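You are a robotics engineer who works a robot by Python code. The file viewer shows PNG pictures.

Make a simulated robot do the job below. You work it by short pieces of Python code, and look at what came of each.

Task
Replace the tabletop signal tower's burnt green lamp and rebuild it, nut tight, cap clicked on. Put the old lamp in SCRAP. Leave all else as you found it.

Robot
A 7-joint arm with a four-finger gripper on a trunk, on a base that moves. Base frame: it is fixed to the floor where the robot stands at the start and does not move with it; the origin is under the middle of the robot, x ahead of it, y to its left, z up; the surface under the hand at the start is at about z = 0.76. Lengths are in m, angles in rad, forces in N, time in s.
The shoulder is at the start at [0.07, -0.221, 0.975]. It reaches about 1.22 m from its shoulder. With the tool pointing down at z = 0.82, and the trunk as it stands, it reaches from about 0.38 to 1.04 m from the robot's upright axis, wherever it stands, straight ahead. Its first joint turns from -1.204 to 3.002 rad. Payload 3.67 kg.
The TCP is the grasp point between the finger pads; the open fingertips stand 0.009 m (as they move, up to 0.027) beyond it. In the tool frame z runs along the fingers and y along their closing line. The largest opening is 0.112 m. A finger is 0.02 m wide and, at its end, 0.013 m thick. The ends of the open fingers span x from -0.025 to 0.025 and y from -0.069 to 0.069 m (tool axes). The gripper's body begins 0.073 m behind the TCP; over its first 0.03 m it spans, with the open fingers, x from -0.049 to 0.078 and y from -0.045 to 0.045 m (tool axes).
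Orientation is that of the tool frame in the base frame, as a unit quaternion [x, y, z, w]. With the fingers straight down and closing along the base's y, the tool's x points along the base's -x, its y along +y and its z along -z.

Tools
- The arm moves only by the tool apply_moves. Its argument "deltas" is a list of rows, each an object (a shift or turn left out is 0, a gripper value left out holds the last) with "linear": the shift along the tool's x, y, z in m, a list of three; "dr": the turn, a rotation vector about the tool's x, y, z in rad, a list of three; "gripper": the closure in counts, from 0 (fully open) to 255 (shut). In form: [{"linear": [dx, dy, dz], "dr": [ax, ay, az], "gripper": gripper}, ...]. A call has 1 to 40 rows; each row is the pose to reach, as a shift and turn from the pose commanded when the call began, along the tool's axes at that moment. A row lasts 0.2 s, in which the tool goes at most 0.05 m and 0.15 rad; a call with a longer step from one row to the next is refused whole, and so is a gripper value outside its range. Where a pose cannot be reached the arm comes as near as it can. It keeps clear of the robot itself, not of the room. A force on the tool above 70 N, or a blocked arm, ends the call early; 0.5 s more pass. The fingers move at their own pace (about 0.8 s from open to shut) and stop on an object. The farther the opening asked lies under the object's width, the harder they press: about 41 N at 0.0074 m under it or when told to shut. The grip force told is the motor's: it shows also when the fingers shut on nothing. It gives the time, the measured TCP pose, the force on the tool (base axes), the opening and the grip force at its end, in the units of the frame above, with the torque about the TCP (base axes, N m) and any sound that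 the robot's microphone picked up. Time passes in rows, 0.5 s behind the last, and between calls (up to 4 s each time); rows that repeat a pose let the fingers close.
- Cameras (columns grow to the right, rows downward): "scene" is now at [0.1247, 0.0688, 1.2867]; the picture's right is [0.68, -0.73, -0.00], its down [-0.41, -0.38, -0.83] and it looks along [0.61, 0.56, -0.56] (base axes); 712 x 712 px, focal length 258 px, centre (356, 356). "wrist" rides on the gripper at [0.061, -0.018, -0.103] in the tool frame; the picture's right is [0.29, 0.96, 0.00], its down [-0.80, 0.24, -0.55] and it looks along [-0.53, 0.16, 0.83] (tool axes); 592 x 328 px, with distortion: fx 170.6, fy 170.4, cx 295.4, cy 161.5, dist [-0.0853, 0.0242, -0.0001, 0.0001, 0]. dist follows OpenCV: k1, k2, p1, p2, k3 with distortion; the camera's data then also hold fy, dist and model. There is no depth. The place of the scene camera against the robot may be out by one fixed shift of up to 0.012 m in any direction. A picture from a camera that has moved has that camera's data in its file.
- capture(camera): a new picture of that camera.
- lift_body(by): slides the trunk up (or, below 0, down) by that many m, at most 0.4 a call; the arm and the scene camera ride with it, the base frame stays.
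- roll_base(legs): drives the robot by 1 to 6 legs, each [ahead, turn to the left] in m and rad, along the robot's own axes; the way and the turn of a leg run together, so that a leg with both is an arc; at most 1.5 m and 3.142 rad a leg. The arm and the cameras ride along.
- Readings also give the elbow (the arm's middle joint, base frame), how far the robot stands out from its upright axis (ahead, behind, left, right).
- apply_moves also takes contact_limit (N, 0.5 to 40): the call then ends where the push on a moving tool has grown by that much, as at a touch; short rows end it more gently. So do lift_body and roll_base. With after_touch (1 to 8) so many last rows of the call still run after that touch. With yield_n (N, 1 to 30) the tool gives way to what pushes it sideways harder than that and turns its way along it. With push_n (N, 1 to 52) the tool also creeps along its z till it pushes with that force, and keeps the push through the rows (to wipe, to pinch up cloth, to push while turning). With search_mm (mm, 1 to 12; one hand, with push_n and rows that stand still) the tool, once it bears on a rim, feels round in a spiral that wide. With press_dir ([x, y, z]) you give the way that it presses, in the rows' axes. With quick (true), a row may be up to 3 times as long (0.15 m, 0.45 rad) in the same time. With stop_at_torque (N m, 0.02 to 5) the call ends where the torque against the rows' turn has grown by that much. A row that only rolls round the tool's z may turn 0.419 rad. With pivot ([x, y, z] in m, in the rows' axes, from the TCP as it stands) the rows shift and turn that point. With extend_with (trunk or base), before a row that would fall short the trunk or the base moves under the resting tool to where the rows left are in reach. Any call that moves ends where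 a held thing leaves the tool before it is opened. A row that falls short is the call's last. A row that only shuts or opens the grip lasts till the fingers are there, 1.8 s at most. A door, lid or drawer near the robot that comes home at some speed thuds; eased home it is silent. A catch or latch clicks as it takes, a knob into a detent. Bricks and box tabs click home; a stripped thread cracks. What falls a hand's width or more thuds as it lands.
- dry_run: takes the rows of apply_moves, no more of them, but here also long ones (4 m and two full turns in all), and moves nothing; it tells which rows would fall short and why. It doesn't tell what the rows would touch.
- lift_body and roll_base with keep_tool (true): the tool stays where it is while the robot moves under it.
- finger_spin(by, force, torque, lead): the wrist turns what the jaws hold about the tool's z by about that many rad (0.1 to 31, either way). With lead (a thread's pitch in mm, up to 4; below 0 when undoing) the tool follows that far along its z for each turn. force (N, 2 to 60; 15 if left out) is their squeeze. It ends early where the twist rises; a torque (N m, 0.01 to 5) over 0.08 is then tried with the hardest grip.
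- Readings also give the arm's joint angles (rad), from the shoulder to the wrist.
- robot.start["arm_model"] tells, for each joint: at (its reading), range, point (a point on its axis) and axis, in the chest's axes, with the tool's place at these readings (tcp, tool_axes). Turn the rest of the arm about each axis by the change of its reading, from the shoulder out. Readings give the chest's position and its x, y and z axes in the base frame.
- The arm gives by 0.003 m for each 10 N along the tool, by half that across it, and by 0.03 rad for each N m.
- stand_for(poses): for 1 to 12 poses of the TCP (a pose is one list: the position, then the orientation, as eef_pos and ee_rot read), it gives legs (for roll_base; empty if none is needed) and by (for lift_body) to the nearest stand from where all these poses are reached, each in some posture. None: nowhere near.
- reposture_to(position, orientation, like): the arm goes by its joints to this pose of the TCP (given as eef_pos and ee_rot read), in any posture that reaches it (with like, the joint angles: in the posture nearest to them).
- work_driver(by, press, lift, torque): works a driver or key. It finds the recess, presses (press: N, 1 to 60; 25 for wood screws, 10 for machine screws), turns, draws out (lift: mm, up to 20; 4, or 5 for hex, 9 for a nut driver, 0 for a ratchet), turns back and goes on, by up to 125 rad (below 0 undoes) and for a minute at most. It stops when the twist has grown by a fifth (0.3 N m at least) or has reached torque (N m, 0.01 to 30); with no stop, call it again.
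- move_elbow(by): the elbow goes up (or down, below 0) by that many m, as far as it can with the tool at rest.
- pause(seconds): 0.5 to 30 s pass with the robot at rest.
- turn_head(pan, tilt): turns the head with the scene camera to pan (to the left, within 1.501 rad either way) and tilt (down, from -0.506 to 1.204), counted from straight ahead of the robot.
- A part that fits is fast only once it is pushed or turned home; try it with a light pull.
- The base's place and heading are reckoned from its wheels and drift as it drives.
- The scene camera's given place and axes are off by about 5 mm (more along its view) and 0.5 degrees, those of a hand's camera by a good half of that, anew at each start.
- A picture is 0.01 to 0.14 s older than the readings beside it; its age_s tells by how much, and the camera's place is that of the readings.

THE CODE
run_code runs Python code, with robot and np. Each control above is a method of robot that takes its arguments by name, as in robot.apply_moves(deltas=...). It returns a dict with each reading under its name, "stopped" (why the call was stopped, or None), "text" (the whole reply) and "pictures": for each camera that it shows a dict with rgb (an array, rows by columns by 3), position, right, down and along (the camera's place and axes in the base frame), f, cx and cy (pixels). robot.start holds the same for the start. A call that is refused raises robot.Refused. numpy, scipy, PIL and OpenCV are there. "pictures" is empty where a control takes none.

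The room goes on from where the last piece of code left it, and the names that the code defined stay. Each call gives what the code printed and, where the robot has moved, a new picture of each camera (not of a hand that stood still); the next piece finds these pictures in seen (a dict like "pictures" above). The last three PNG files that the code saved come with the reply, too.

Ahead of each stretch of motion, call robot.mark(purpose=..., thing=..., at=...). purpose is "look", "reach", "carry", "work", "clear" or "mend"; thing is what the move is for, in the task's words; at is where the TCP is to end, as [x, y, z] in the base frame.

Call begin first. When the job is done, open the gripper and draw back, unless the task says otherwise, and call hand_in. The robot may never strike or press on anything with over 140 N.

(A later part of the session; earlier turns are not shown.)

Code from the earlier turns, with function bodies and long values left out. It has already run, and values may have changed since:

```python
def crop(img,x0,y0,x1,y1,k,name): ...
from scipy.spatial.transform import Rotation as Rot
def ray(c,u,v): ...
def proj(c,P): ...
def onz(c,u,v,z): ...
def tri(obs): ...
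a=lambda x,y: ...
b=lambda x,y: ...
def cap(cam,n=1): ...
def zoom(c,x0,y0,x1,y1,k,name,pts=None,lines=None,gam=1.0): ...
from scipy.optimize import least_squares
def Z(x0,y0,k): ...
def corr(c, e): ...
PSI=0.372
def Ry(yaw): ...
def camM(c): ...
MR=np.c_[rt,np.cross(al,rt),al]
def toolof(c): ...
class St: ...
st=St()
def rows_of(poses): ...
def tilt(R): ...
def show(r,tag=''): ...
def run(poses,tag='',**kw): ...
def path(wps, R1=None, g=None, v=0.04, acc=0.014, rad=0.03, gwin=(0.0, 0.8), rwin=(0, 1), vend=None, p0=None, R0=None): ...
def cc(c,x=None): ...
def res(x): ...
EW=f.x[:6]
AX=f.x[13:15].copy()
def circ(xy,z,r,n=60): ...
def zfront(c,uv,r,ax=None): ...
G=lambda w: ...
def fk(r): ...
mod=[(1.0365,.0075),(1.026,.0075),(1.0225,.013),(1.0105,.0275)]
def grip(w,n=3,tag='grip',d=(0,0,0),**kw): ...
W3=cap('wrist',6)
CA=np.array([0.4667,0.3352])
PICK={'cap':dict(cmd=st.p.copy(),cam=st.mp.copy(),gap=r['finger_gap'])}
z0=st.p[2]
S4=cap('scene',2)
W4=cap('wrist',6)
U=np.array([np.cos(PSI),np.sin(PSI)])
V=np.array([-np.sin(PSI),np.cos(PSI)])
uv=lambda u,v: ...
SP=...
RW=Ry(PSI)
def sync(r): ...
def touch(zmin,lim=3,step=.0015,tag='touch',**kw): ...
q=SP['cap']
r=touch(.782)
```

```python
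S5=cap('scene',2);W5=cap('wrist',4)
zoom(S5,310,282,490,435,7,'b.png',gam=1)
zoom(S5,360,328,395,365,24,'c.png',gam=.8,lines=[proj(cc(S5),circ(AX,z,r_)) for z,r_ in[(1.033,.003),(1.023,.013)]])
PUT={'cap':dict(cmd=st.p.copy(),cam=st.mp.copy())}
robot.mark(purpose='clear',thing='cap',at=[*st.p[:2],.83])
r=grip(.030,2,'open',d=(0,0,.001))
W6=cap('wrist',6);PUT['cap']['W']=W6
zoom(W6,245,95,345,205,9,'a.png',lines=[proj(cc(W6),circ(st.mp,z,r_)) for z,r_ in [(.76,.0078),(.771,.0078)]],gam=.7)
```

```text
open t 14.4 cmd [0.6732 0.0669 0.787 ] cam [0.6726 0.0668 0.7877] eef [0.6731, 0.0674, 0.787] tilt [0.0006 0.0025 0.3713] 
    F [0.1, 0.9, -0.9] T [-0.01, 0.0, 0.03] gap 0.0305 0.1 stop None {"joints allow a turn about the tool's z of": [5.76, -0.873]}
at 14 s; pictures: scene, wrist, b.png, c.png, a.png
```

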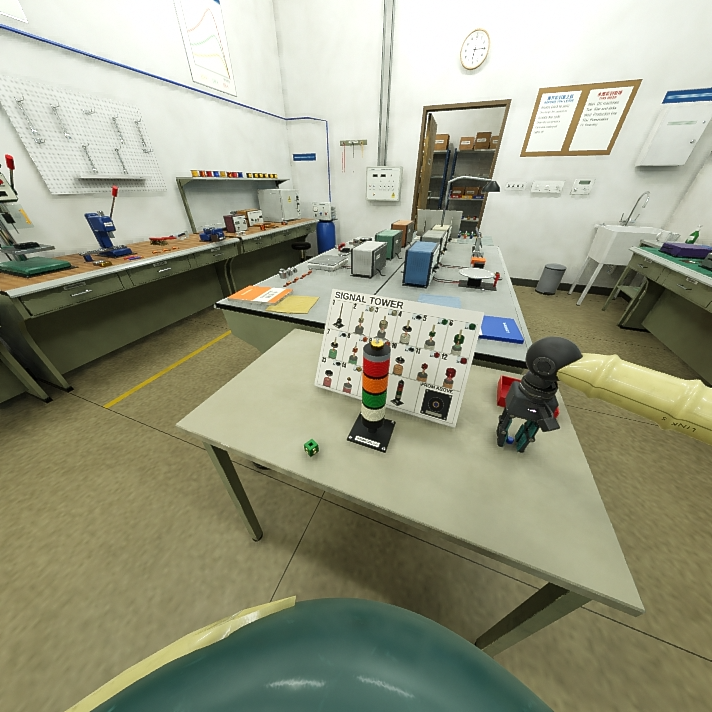

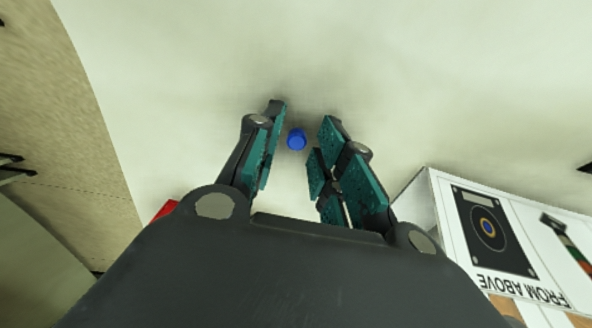

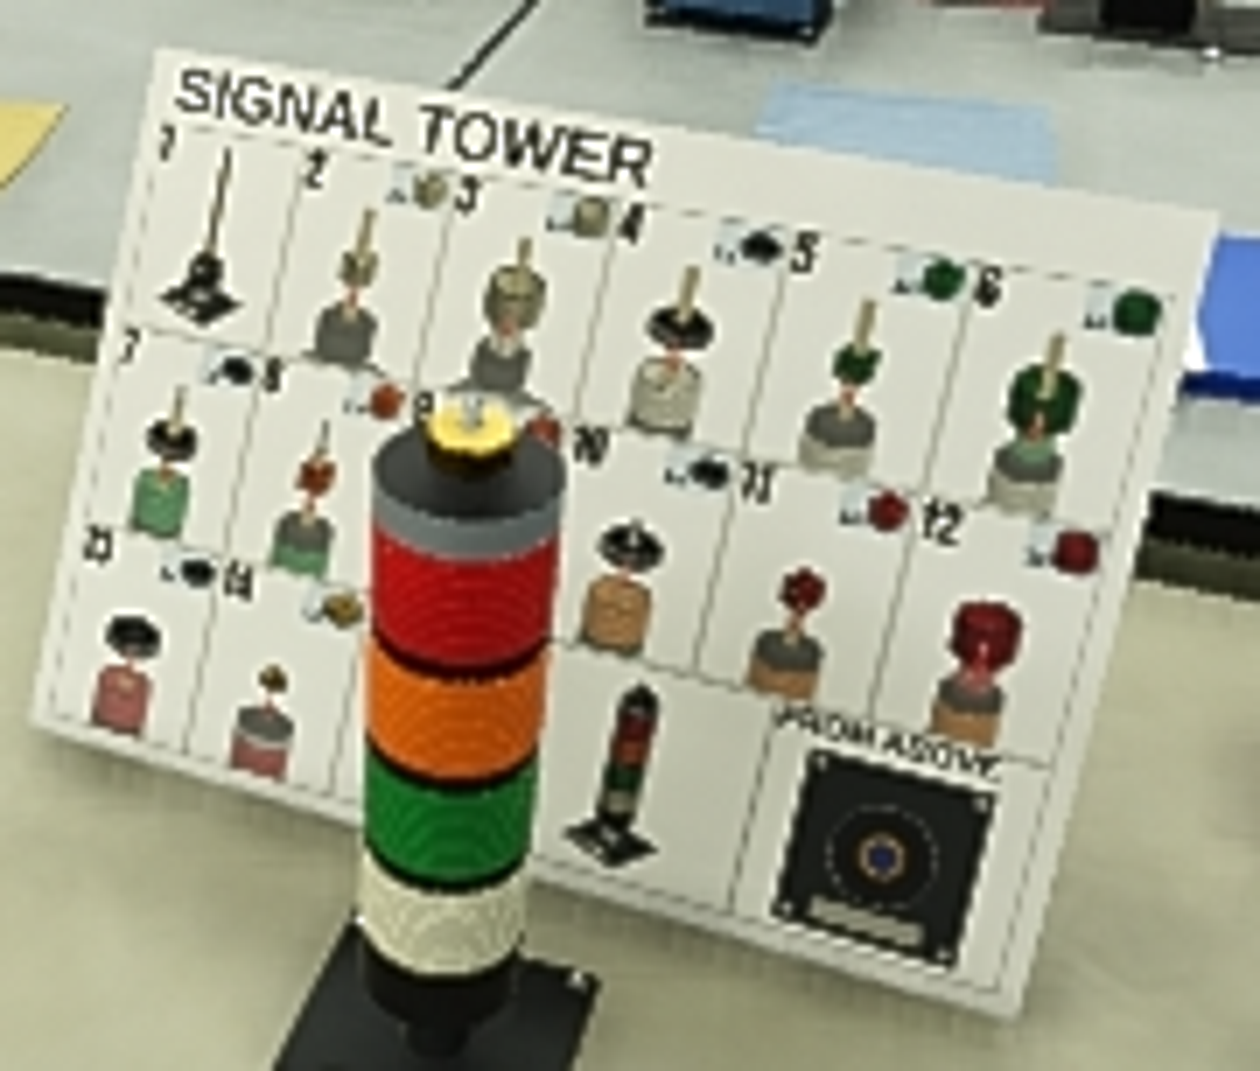

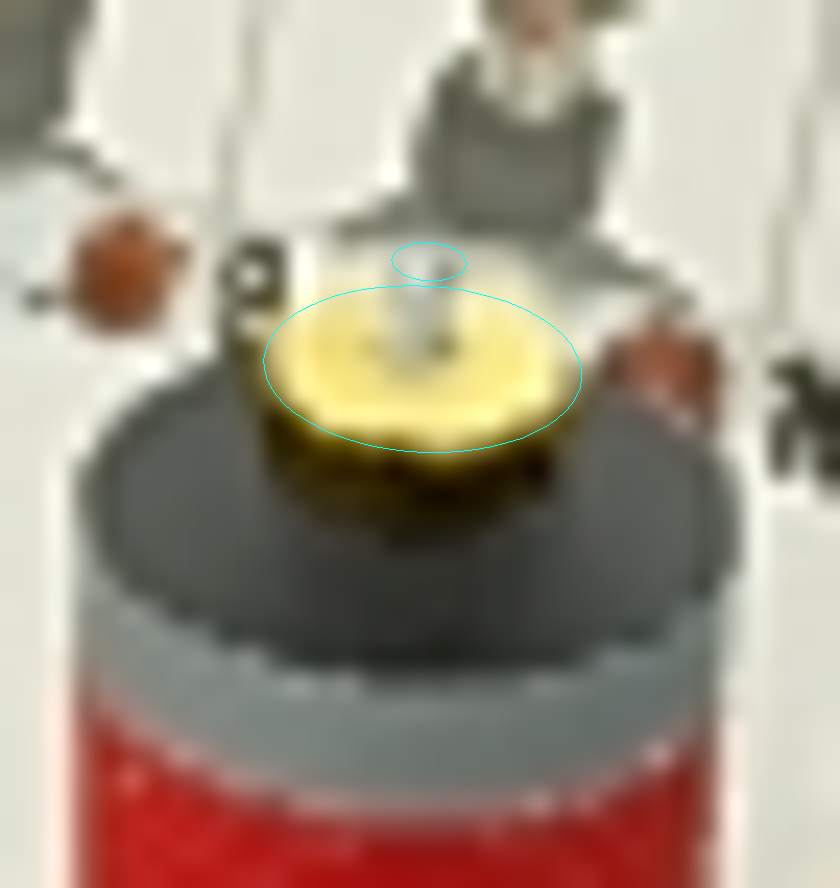

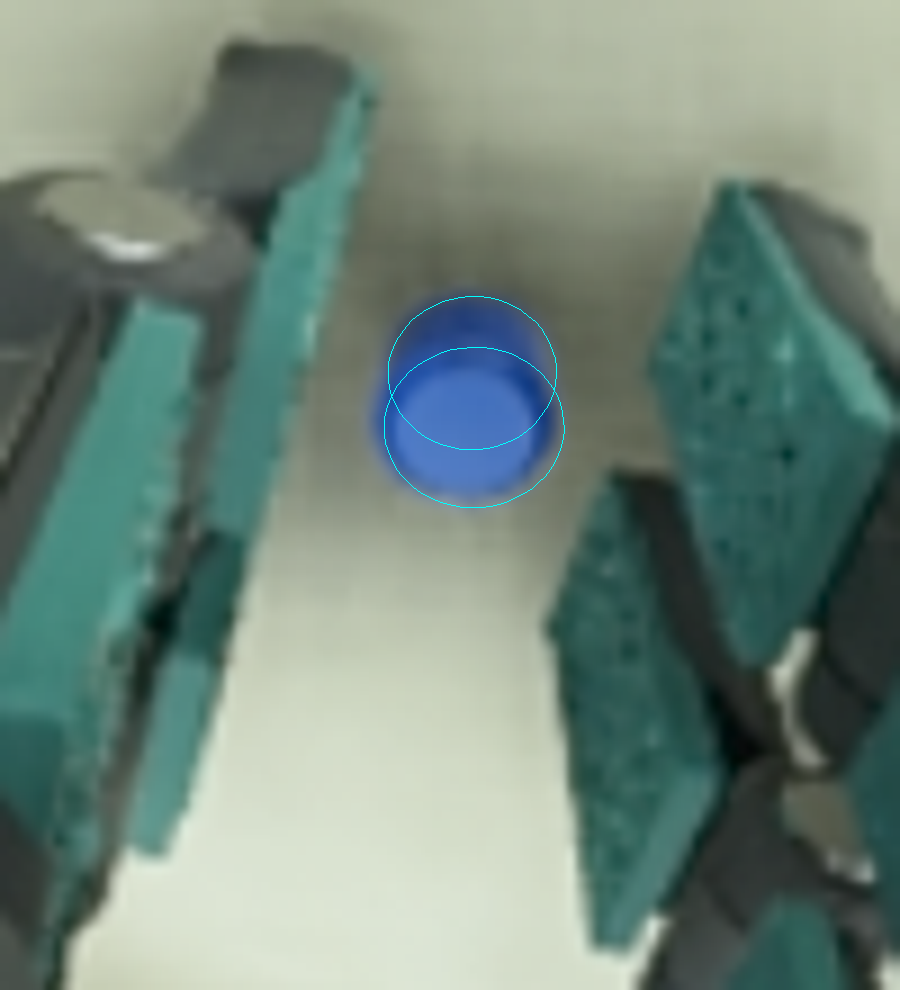

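```python
robot.mark(purpose='reach',thing='nut',at=[*CA,1.041])
q=st.p[:2]
ps=path([np.r_[q,.90],np.r_[uv(.005,-.11),1.095],np.r_[CA,1.095],np.r_[CA,1.041]],Ry(PSI-.785),g=G(.040),gwin=(.2,1),rwin=(.15,.8),rad=[.07,.05,.025],v=.047,acc=.012)
r=run(ps,'at nut')
S7=cap('scene',2);W7=cap('wrist',6)
zoom(W7,245,95,345,205,9,'a.png',lines=[proj(cc(W7),circ(AX,z,r_)) for z,r_ in [(1.033,.003),(1.023,.013),(1.0105,.0275)]],gam=.7)
zoom(S7,355,310,400,375,13,'b.png',gam=.7)
```

```text
at nut t 17.9 cmd [0.4667 0.3352 1.041 ] cam [0.4659 0.3351 1.043 ] eef [0.4668, 0.3358, 1.0412] tilt [ 0.0013  0.0009 -0.4096] 
    F [0.0, 0.7, 0.2] T [-0.02, 0.02, -0.01] gap 0.0406 0.1 stop None {"joints allow a turn about the tool's z of": [4.538, -2.094]}
at 18 s; pictures: scene, wrist, a.png, b.png
```

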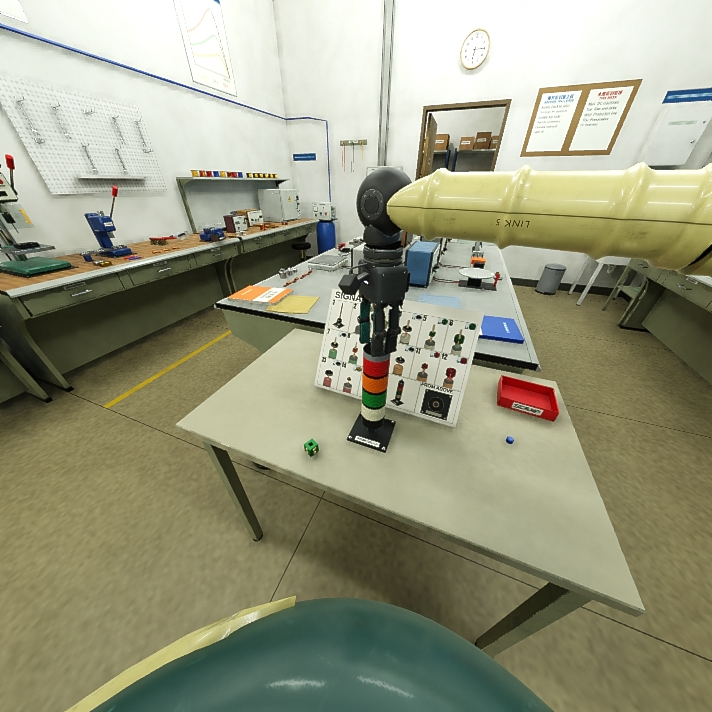

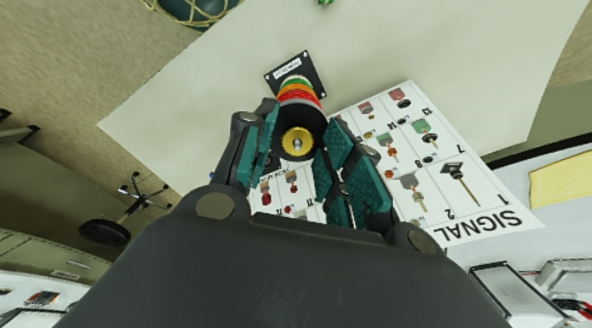

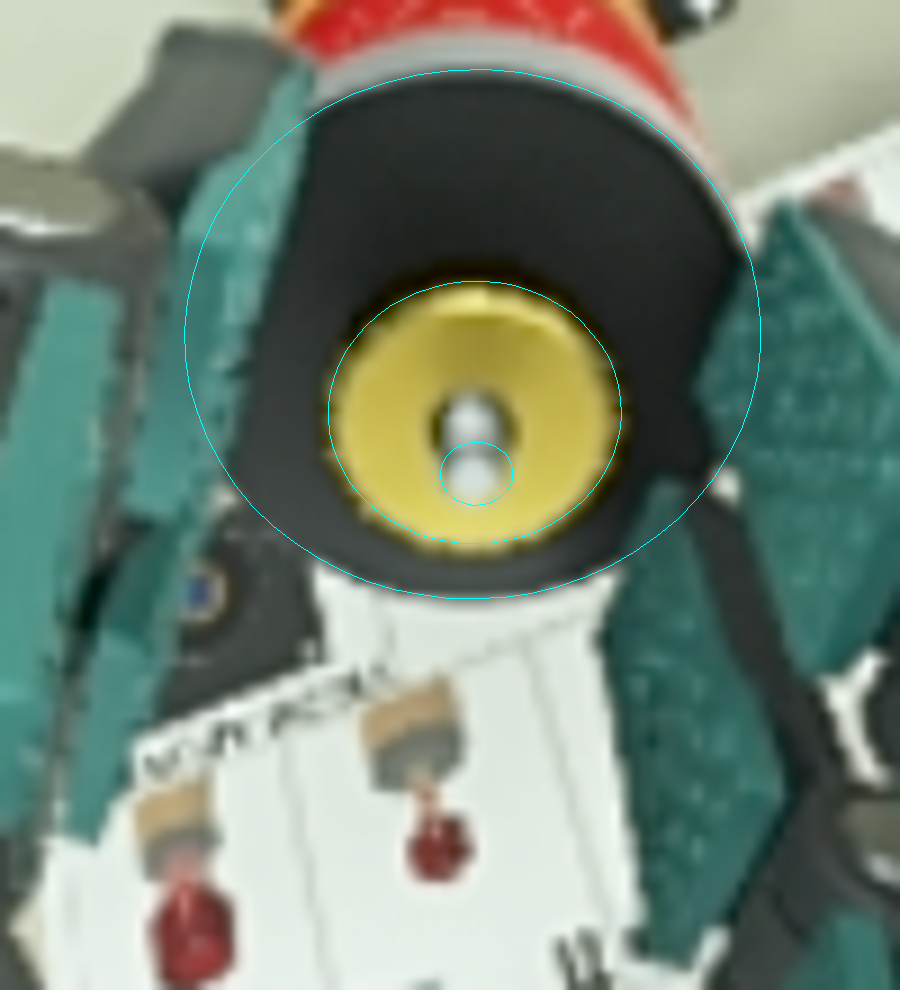

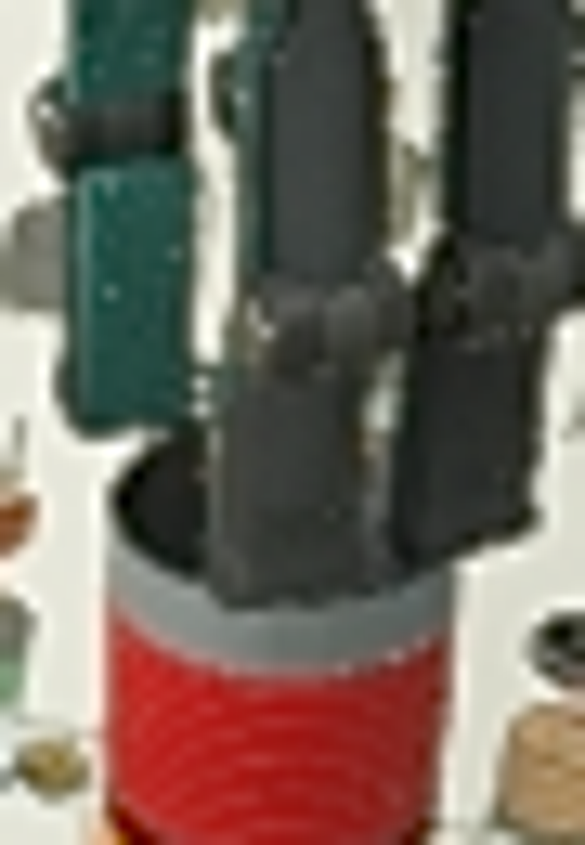

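```python
robot.mark(purpose='work',thing='nut',at=[*CA,1.046])
r=robot.finger_spin(by=-12.5,force=20,torque=1.0,lead=-1.0)
show(r,'spin');print(r['text'])
S8=cap('scene',2);W8=cap('wrist',6)
zoom(W8,245,95,345,205,9,'a.png',lines=[proj(cc(W8),circ(AX,z,r_)) for z,r_ in [(1.034,.003),(1.023,.013),(1.0105,.0275)]],gam=.7)
zoom(S8,355,310,400,375,13,'b.png',gam=.7)
```

```text
spin t 50.9 cmd [0.4667 0.3352 1.041 ] cam [0.4674 0.3353 1.0456] eef [0.4675, 0.3352, 1.0457] tilt [-0.0076 -0.0074 -0.4573] 
    F [-0.6, 0.5, -0.1] T [-0.01, -0.01, -0.01] gap 0.0346 0.0 stop None {'mean force': [-0.76, 0.05, -1.33], 'fingers rolled': -12.497, 'strokes': 6}
t: 50.9
eef_pos: [0.4675, 0.3352, 1.0457]
ee_rot: [0.227, 0.974, -0.002, 0.005]
force: [-0.6, 0.5, -0.1]
mean force: [-0.76, 0.05, -1.33]
torque: [-0.01, -0.01, -0.01]
finger_gap: 0.0346
finger_force: 0.0
joint angles: [2.11, -0.084, 1.663, 1.618, 2.101, 1.59, -0.953]
elbow: [0.5104, -0.1409, 1.2433]
trunk travel left (down, up): [-0.424, 0.416]
robot x, y, heading: [-0.0012, -0.0039, -0.005]
stands out: [0.597, 0.28, 0.385, 0.3]
chest position: [-0.0006, -0.0001, 0.9773]
chest axes: [[1.0, 0.0, -0.0002], [0.0, 1.0, 0.0], [0.0002, 0.0, 1.0]]
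head pan, tilt: [0.747, 0.595]
fingers rolled: -12.497
strokes: 6
at 51 s; pictures: scene, wrist, a.png, b.png
```

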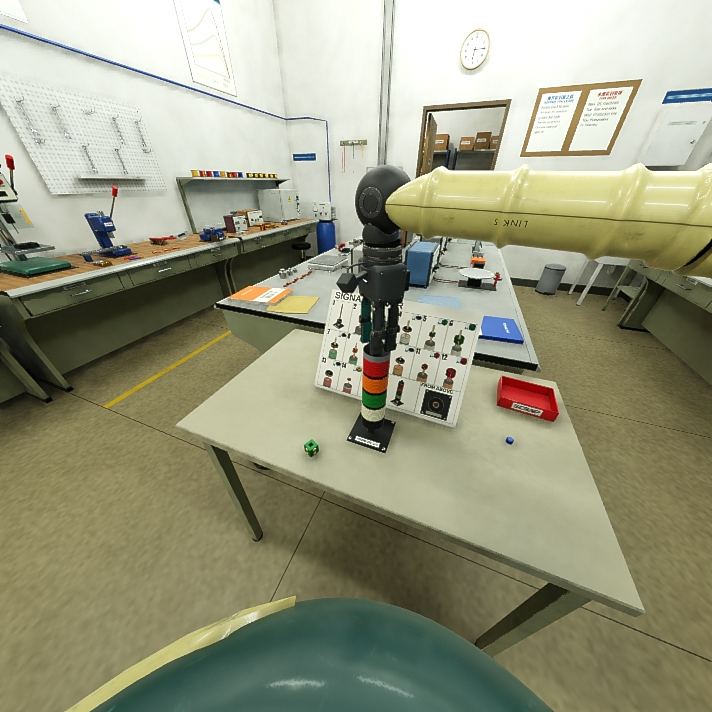

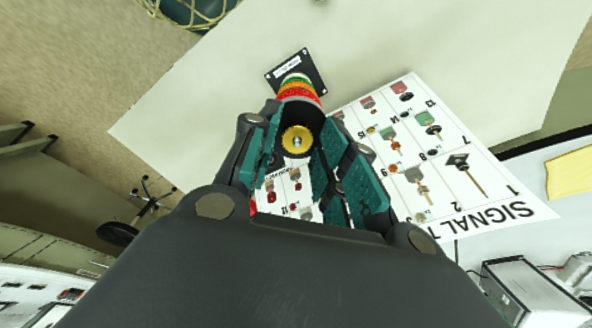

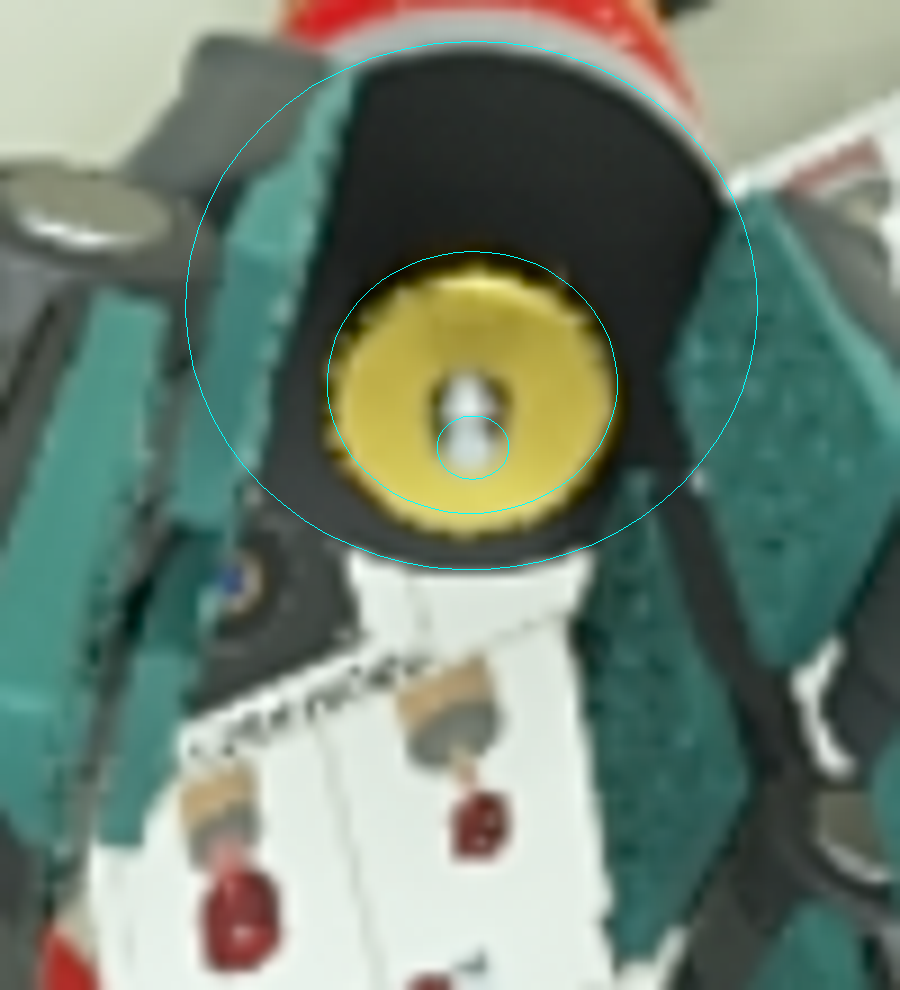

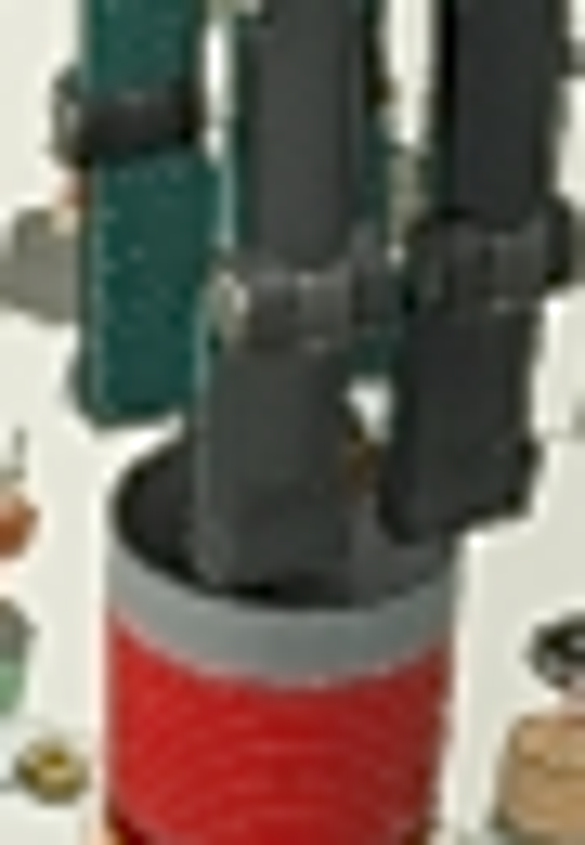

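```python
robot.mark(purpose='work',thing='nut',at=[*CA,1.051])
r=robot.finger_spin(by=-31,force=20,torque=1.0,lead=-1.0)
show(r,'spin');print(r['text'])
S9=cap('scene',2);W9=cap('wrist',6)
zoom(W9,245,95,345,205,9,'a.png',lines=[proj(cc(W9),circ(AX,z,r_)) for z,r_ in [(1.034,.003),(1.023,.013),(1.0105,.0275)]],gam=.7)
zoom(S9,355,310,400,375,13,'b.png',gam=.7)
```

```text
spin t 84.1 cmd [0.4667 0.3352 1.041 ] cam [0.4672 0.3347 1.0527] eef [0.4669, 0.3351, 1.0534] tilt [ 0.0027 -0.0083  1.2998] 
    F [-0.3, -0.8, -1.0] T [-0.02, -0.02, -0.03] gap 0.0224 40.8 stop it has come off its thread and is still held {'fingers rolled': -14.312, 'strokes': 6}
t: 84.1
eef_pos: [0.4669, 0.3351, 1.0534]
ee_rot: [-0.605, 0.796, -0.002, 0.004]
force: [-0.3, -0.8, -1.0]
torque: [-0.02, -0.02, -0.03]
finger_gap: 0.0224
finger_force: 40.8
joint angles: [1.967, -0.105, 1.808, 1.618, 1.969, 1.731, -2.639]
elbow: [0.5366, -0.1308, 1.1837]
trunk travel left (down, up): [-0.425, 0.415]
robot x, y, heading: [-0.0012, -0.0039, -0.005]
stands out: [0.626, 0.28, 0.387, 0.3]
chest position: [0.0007, 0.0006, 0.9769]
chest axes: [[1.0, 0.0, -0.0002], [0.0, 1.0, 0.0], [0.0002, 0.0, 1.0]]
head pan, tilt: [0.747, 0.595]
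fingers rolled: -14.312
strokes: 6
stopped: it has come off its thread and is still held
at 84 s; pictures: scene, wrist, a.png, b.png
```

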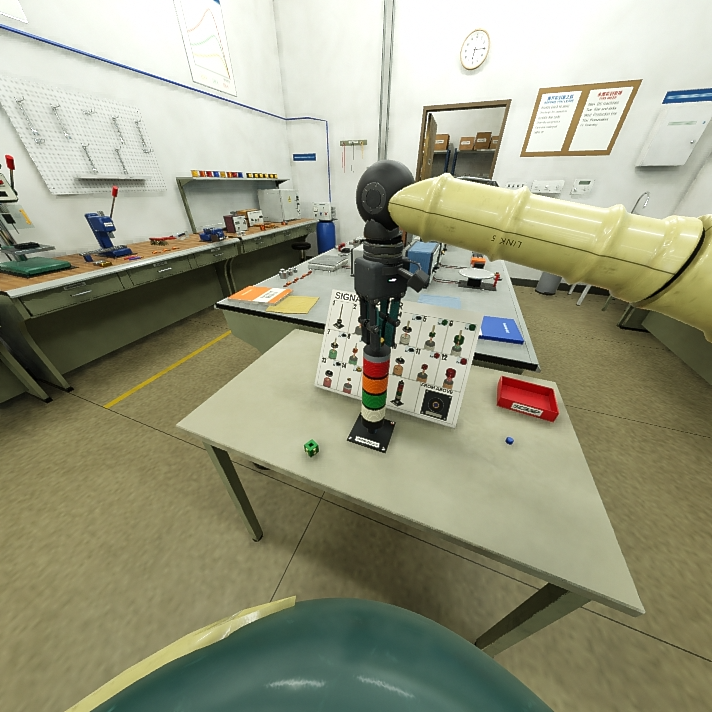

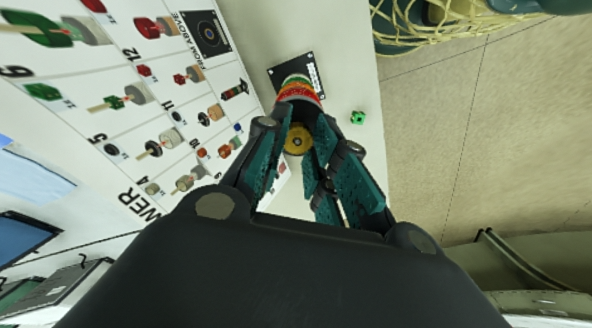

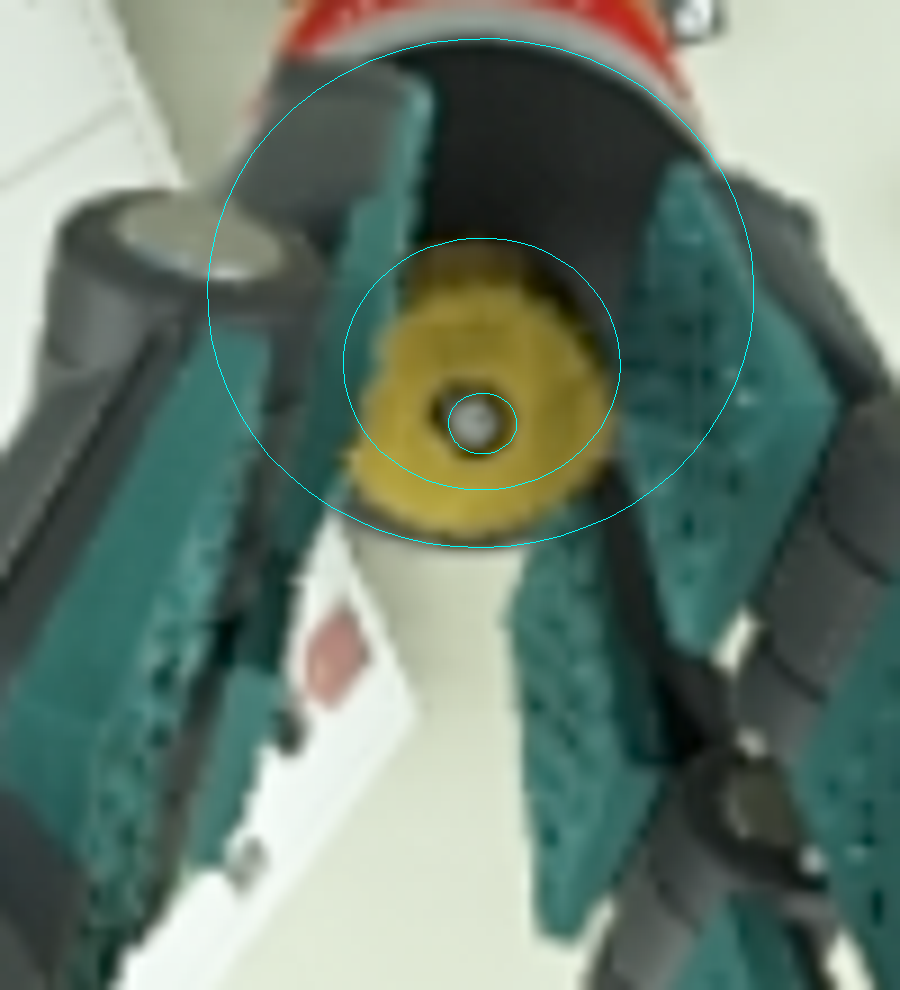

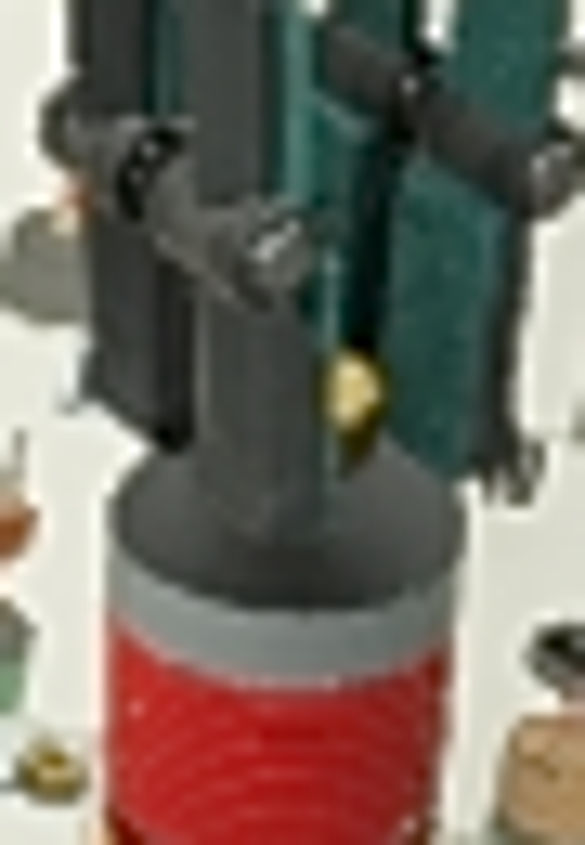

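```python
MP=np.array([0.0615,-0.0184,-0.1028])
def meas(r=None):
    r=st.r if r is None else r
    return (st.mp+np.array(r['eef_pos']))/2
st.p=np.array([0.4670,0.3350,1.0530]);st.R=Rot.from_rotvec([0,-.004,0]).as_matrix()@Ry(1.302)
PICK['nut']=dict(cmd=st.p.copy(),gap=.0224)
q=SP['nut']
robot.mark(purpose='carry',thing='nut',at=[*q,.792])
ps=path([np.r_[st.p[:2],1.105],np.r_[uv(.0,-.11),1.10],np.r_[q,.90],np.r_[q,.798]],RW,rwin=(.2,.85),rad=[.025,.05,.07],v=.047,acc=.010)
r=run(ps,'nut over spot')
r=touch(.785)
```

```text
nut over spot t 88.0 cmd [0.6173 0.0451 0.798 ] cam [0.6176 0.0456 0.7992] eef [0.6171, 0.045, 0.7991] tilt [ 0.0027 -0.0019  0.3733] 
    F [-0.8, -0.8, 0.5] T [0.01, -0.01, 0.01] gap 0.0224 40.7 stop None {"joints allow a turn about the tool's z of": [5.061, -0.873]}
touch t 89.8 cmd [0.6173 0.0451 0.785 ] cam [0.6186 0.0448 0.7922] eef [0.6181, 0.0463, 0.7902] tilt [ 0.0028 -0.0037  0.3723] 
    F [-0.4, 0.5, 0.8] T [-0.01, -0.02, 0.02] gap 0.0224 40.6 stop stopped in row 7: the force on the tool changed by as much as was asked; the commanded pose now lies on the row's line, as far along as the tool got {"joints allow a turn about the tool's z of": [5.061, -0.873], 'stopped in row 7': "the force on the tool changed by as much as was asked; the commanded pose now lies on the row's line, as far along as the tool got"}
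   synced [0.6173 0.0451 0.791 ]
at 90 s; pictures: scene, wrist
```

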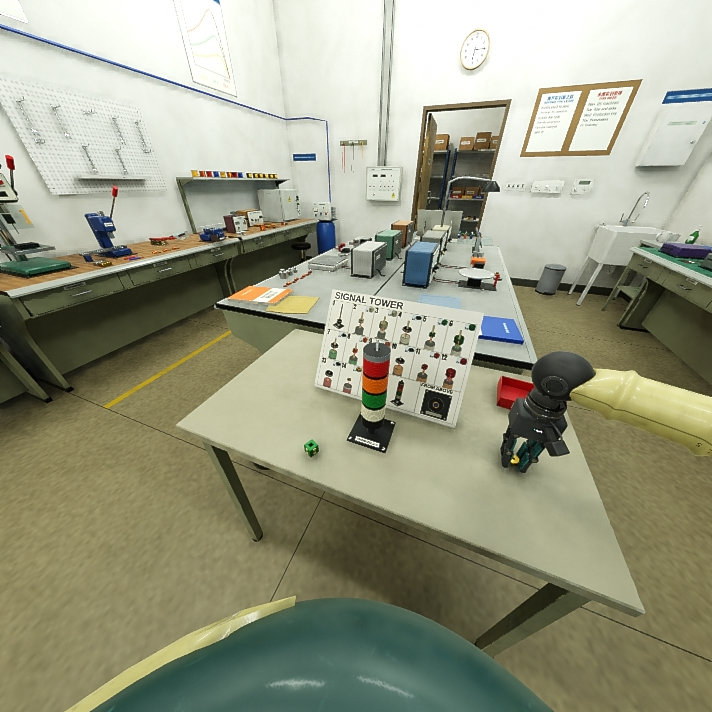

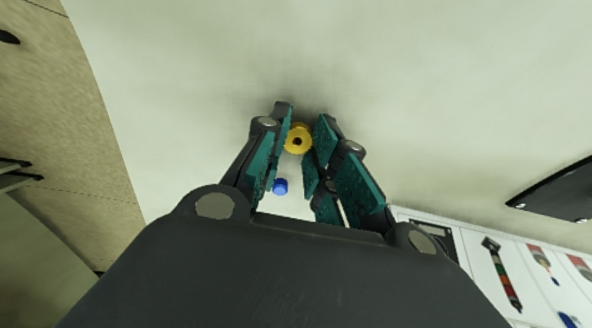

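```python
def release(name,w,dz=0.0):
    PUT[name]=dict(cmd=st.p.copy(),cam=meas(),Wheld=cap('wrist',4),R=st.R.copy())
    robot.mark(purpose='clear',thing=name,at=[*st.p[:2],st.p[2]+.06])
    grip(w,2,'open',d=(0,0,dz));PUT[name]['W']=cap('wrist',6);PUT[name]['m2']=meas()
def to_tower(z,R,g=None,zs=1.095,xy=None,acc=.012):
    q=st.p[:2].copy();xy=CA if xy is None else xy
    d=q-xy;D=np.linalg.norm(d);mid=xy+d/D*min(.115,D)
    wps=[np.r_[q,max(.90,zs-(D-.115)*1.0-.03)],np.r_[mid,zs],np.r_[xy,zs],np.r_[xy,z]]
    return path(wps,R,g=g,gwin=(.25,1),rwin=(.2,.8),rad=[.07,.05,.022],v=.047,acc=acc)
def to_spot(q,z,R,g=None,zs=1.105,acc=.011,gwin=(.3,1)):
    xy=st.p[:2].copy();d=q-xy;D=np.linalg.norm(d);mid=xy+d/D*min(.115,D)
    wps=[np.r_[xy,zs],np.r_[mid,zs],np.r_[q,max(.90,zs-(D-.115)*1.0-.03)],np.r_[q,z]]
    return path(wps,R,g=g,gwin=gwin,rwin=(.35,.85),rad=[.022,.05,.07],v=.047,acc=acc)
S10=cap('scene',2)
release('nut',.040)
robot.mark(purpose='reach',thing='top cover',at=[*CA,1.026])
r=run(to_tower(1.0255,RW,g=G(.070),xy=CA-[.0005,.0002]),'at cover')
S11=cap('scene',2);W11=cap('wrist',6)
zoom(W11,235,90,365,210,8,'a.png',lines=[proj(cc(W11),circ(AX,z,r_)) for z,r_ in [(1.034,.003),(1.0105,.0275)]],gam=.7)
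zoom(S11,350,315,405,385,13,'b.png',gam=.7)
zoom(S10,360,328,395,365,24,'c.png',gam=.8)
```

```text
open t 90.7 cmd [0.6173 0.0451 0.791 ] cam [0.618  0.0453 0.792 ] eef [0.6176, 0.0468, 0.7899] tilt [ 0.0031 -0.0033  0.3723] 
    F [0.1, -0.2, 0.5] T [0.01, 0.02, 0.0] gap 0.0405 0.0 stop None {'mean force': [-0.12, 0.46, 0.26], "joints allow a turn about the tool's z of": [5.061, -0.873]}
at cover t 94.3 cmd [0.4662 0.335  1.0255] cam [0.4665 0.3378 1.0265] eef [0.4666, 0.3353, 1.0248] tilt [ 0.004  -0.0039  0.3723] 
    F [0.8, -0.3, 0.3] T [-0.02, -0.01, -0.01] gap 0.0703 0.1 stop None {"joints allow a turn about the tool's z of": [5.236, -1.396]}
at 94 s; pictures: scene, wrist, a.png, b.png, c.png
```

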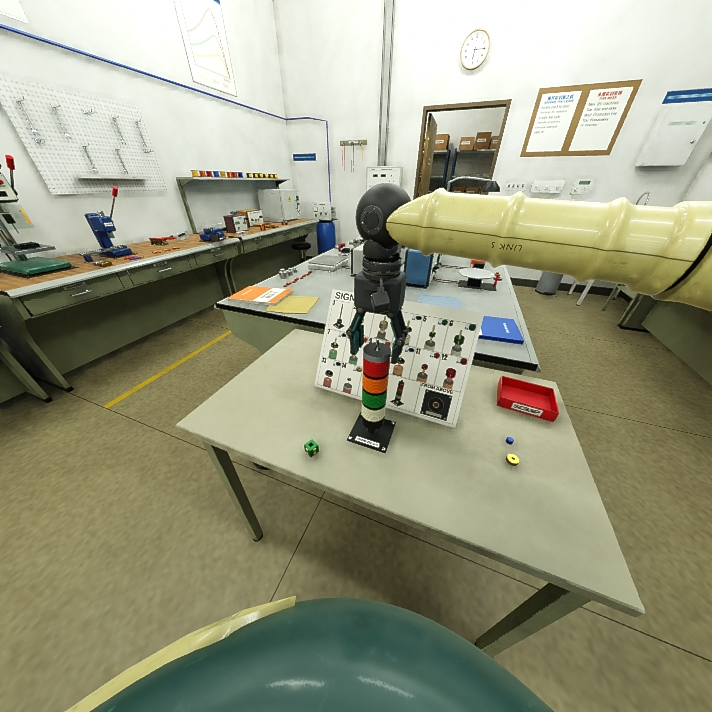

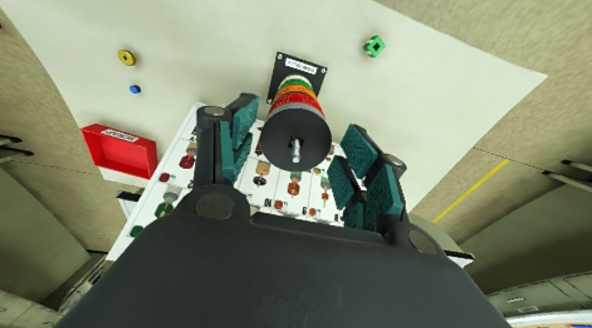

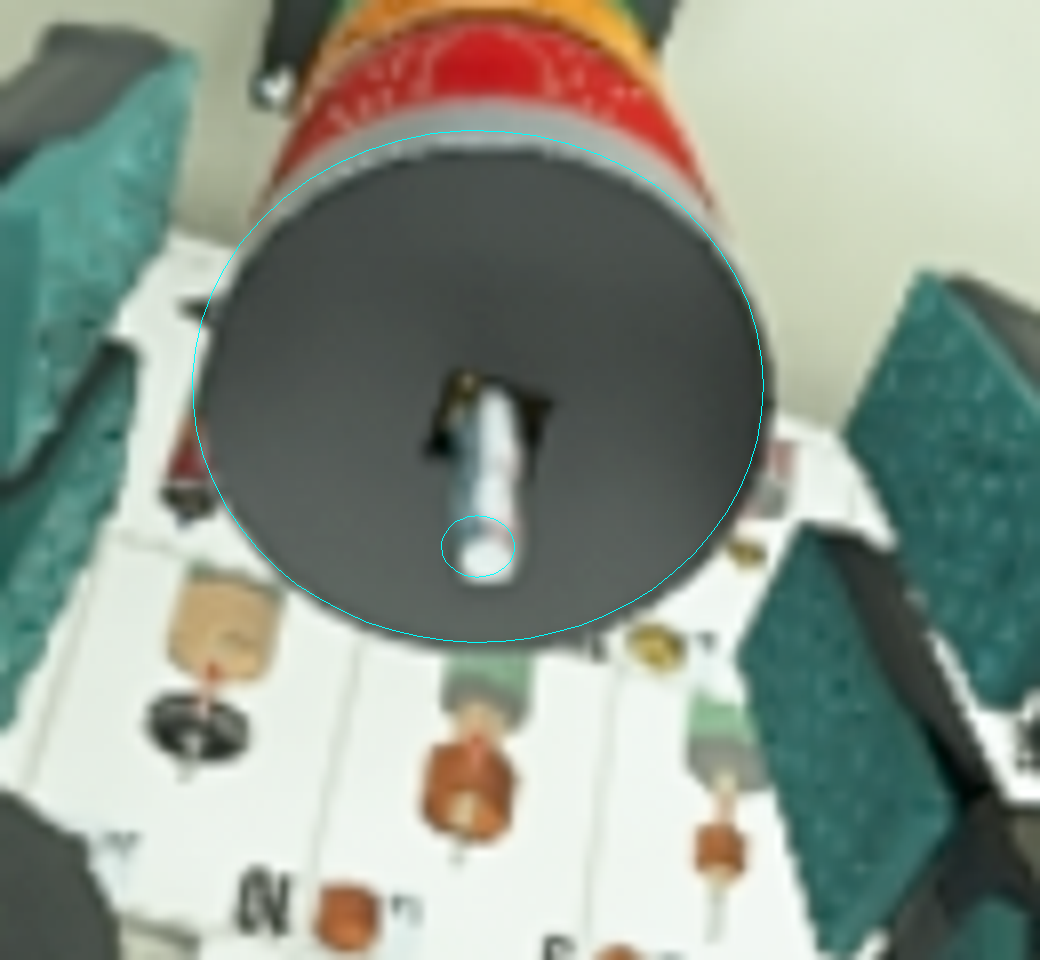

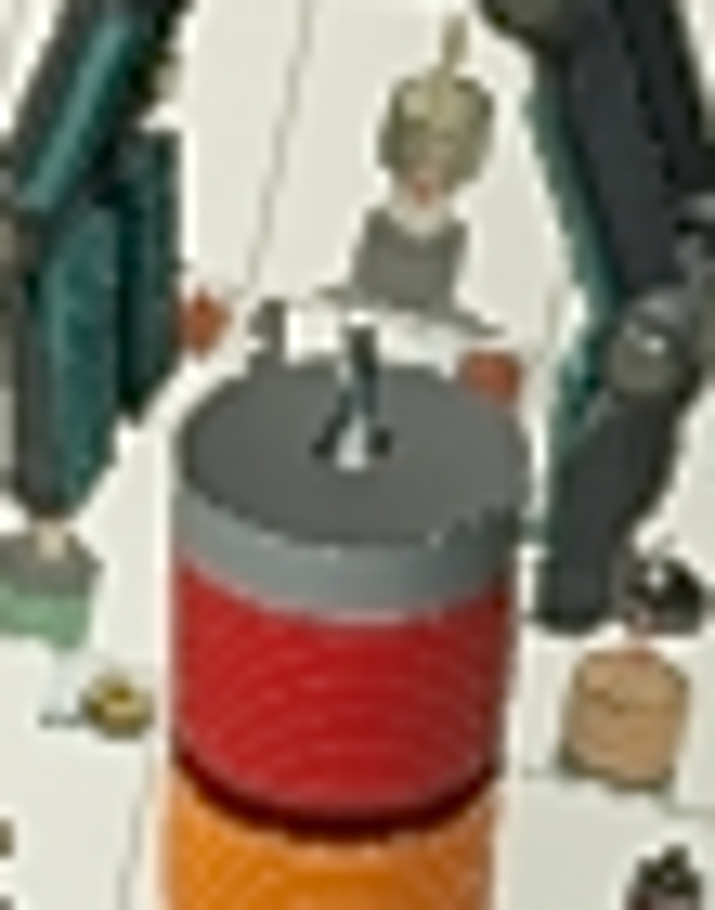

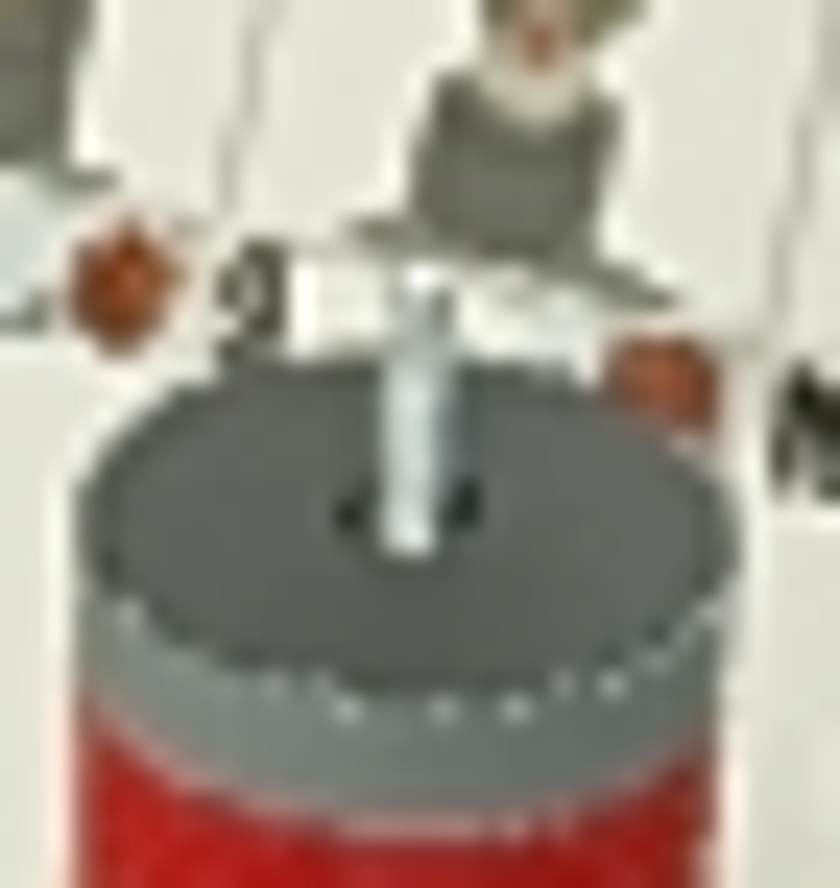

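```python
from scipy.ndimage import map_coordinates,gaussian_filter
def tc(W):
    c=dict(W);c['position']=np.array([0.061,-0.0184,-0.1028]);c['right'],c['down'],c['along']=MR.T
    return corr(c,EW)
def fitcirc(W,z,r0,xy=(0,0),band=.002,ang=None,fixr=False,chan=None,it=2,sign=0):
    # circle edge in the tool plane z
    c=tc(W);im=W['rgb'].astype(float)
    im=im@np.array([.3,.59,.11]) if chan is None else im@np.array(chan)
    xy=np.array(xy,float)
    th=np.radians(np.arange(0,360,4) if ang is None else np.concatenate([np.arange(a,b,3) for a,b in ang]))
    for _ in range(it):
        rs=np.linspace(r0-band,r0+band,41);E=[];Wt=[]
        for t in th:
            P=np.c_[xy[0]+rs*np.cos(t),xy[1]+rs*np.sin(t),np.full(41,z)];q=proj(c,P)
            v=map_coordinates(im,[q[:,1],q[:,0]],order=3,prefilter=False);g=np.gradient(v);g=np.abs(g) if sign==0 else g*sign
            k=np.argmax(g)
            if 0<k<40 and g[k]>.25:E.append(P[k,:2]);Wt.append(min(g[k],2))
        E=np.array(E);Wt=np.sqrt(Wt)
        f=least_squares(lambda x:Wt*(np.linalg.norm(E-x[:2],axis=1)-(r0 if fixr else x[2]))*1000,np.r_[xy,r0],loss='cauchy',f_scale=.2,x_scale=.001)
        xy=f.x[:2];r0=r0 if fixr else f.x[2]
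    return np.r_[xy,r0],len(E),float(np.median(np.abs(f.fun/Wt)))
def tz(W,name,circs,box=(235,90,365,210,8),gam=.7,extra=()):
    zoom(W,*box,name,lines=[proj(tc(W),circ(c_[:2],z,c_[2])) for z,c_ in circs]+[proj(tc(W),e) for e in extra],gam=gam)
Wn=PUT['nut']['Wheld']
f1=fitcirc(Wn,.019,.0035,band=.0015);print('nut hole held',f1)
f2=fitcirc(PUT['nut']['W'],.019,.0035,band=.0015);print('nut hole free',f2)
print('cap',fitcirc(PUT['cap']['W'],.016,.0075,ang=[(90,270)],band=.0015))
f3=fitcirc(W11,.0148,.0275,ang=[(70,290)]);print('cover',f3)
print('rod tip',onz(tc(W11),*Z(235,90,8)(487,556),-.0083))
tz(W11,'a.png',[(.0148,f3[0])]);tz(Wn,'b.png',[(.019,f1[0]),(.019,[0,0,.013])],box=(265,110,330,170,14))
```

```text
nut hole held (array([-0.0002, -0.0002,  0.0037]), 90, 0.08567996248512108)
nut hole free (array([-0.0003, -0.0006,  0.0037]), 90, 0.07488490079168983)
cap (array([ 0.0003, -0.001 ,  0.0076]), 47, 0.0806817732277431)
cover (array([ 0.0002, -0.0016,  0.0276]), 69, 0.14212375203697877)
rod tip [ 0.0002 -0.0017 -0.0083]
at 94 s; pictures: a.png, b.png
```

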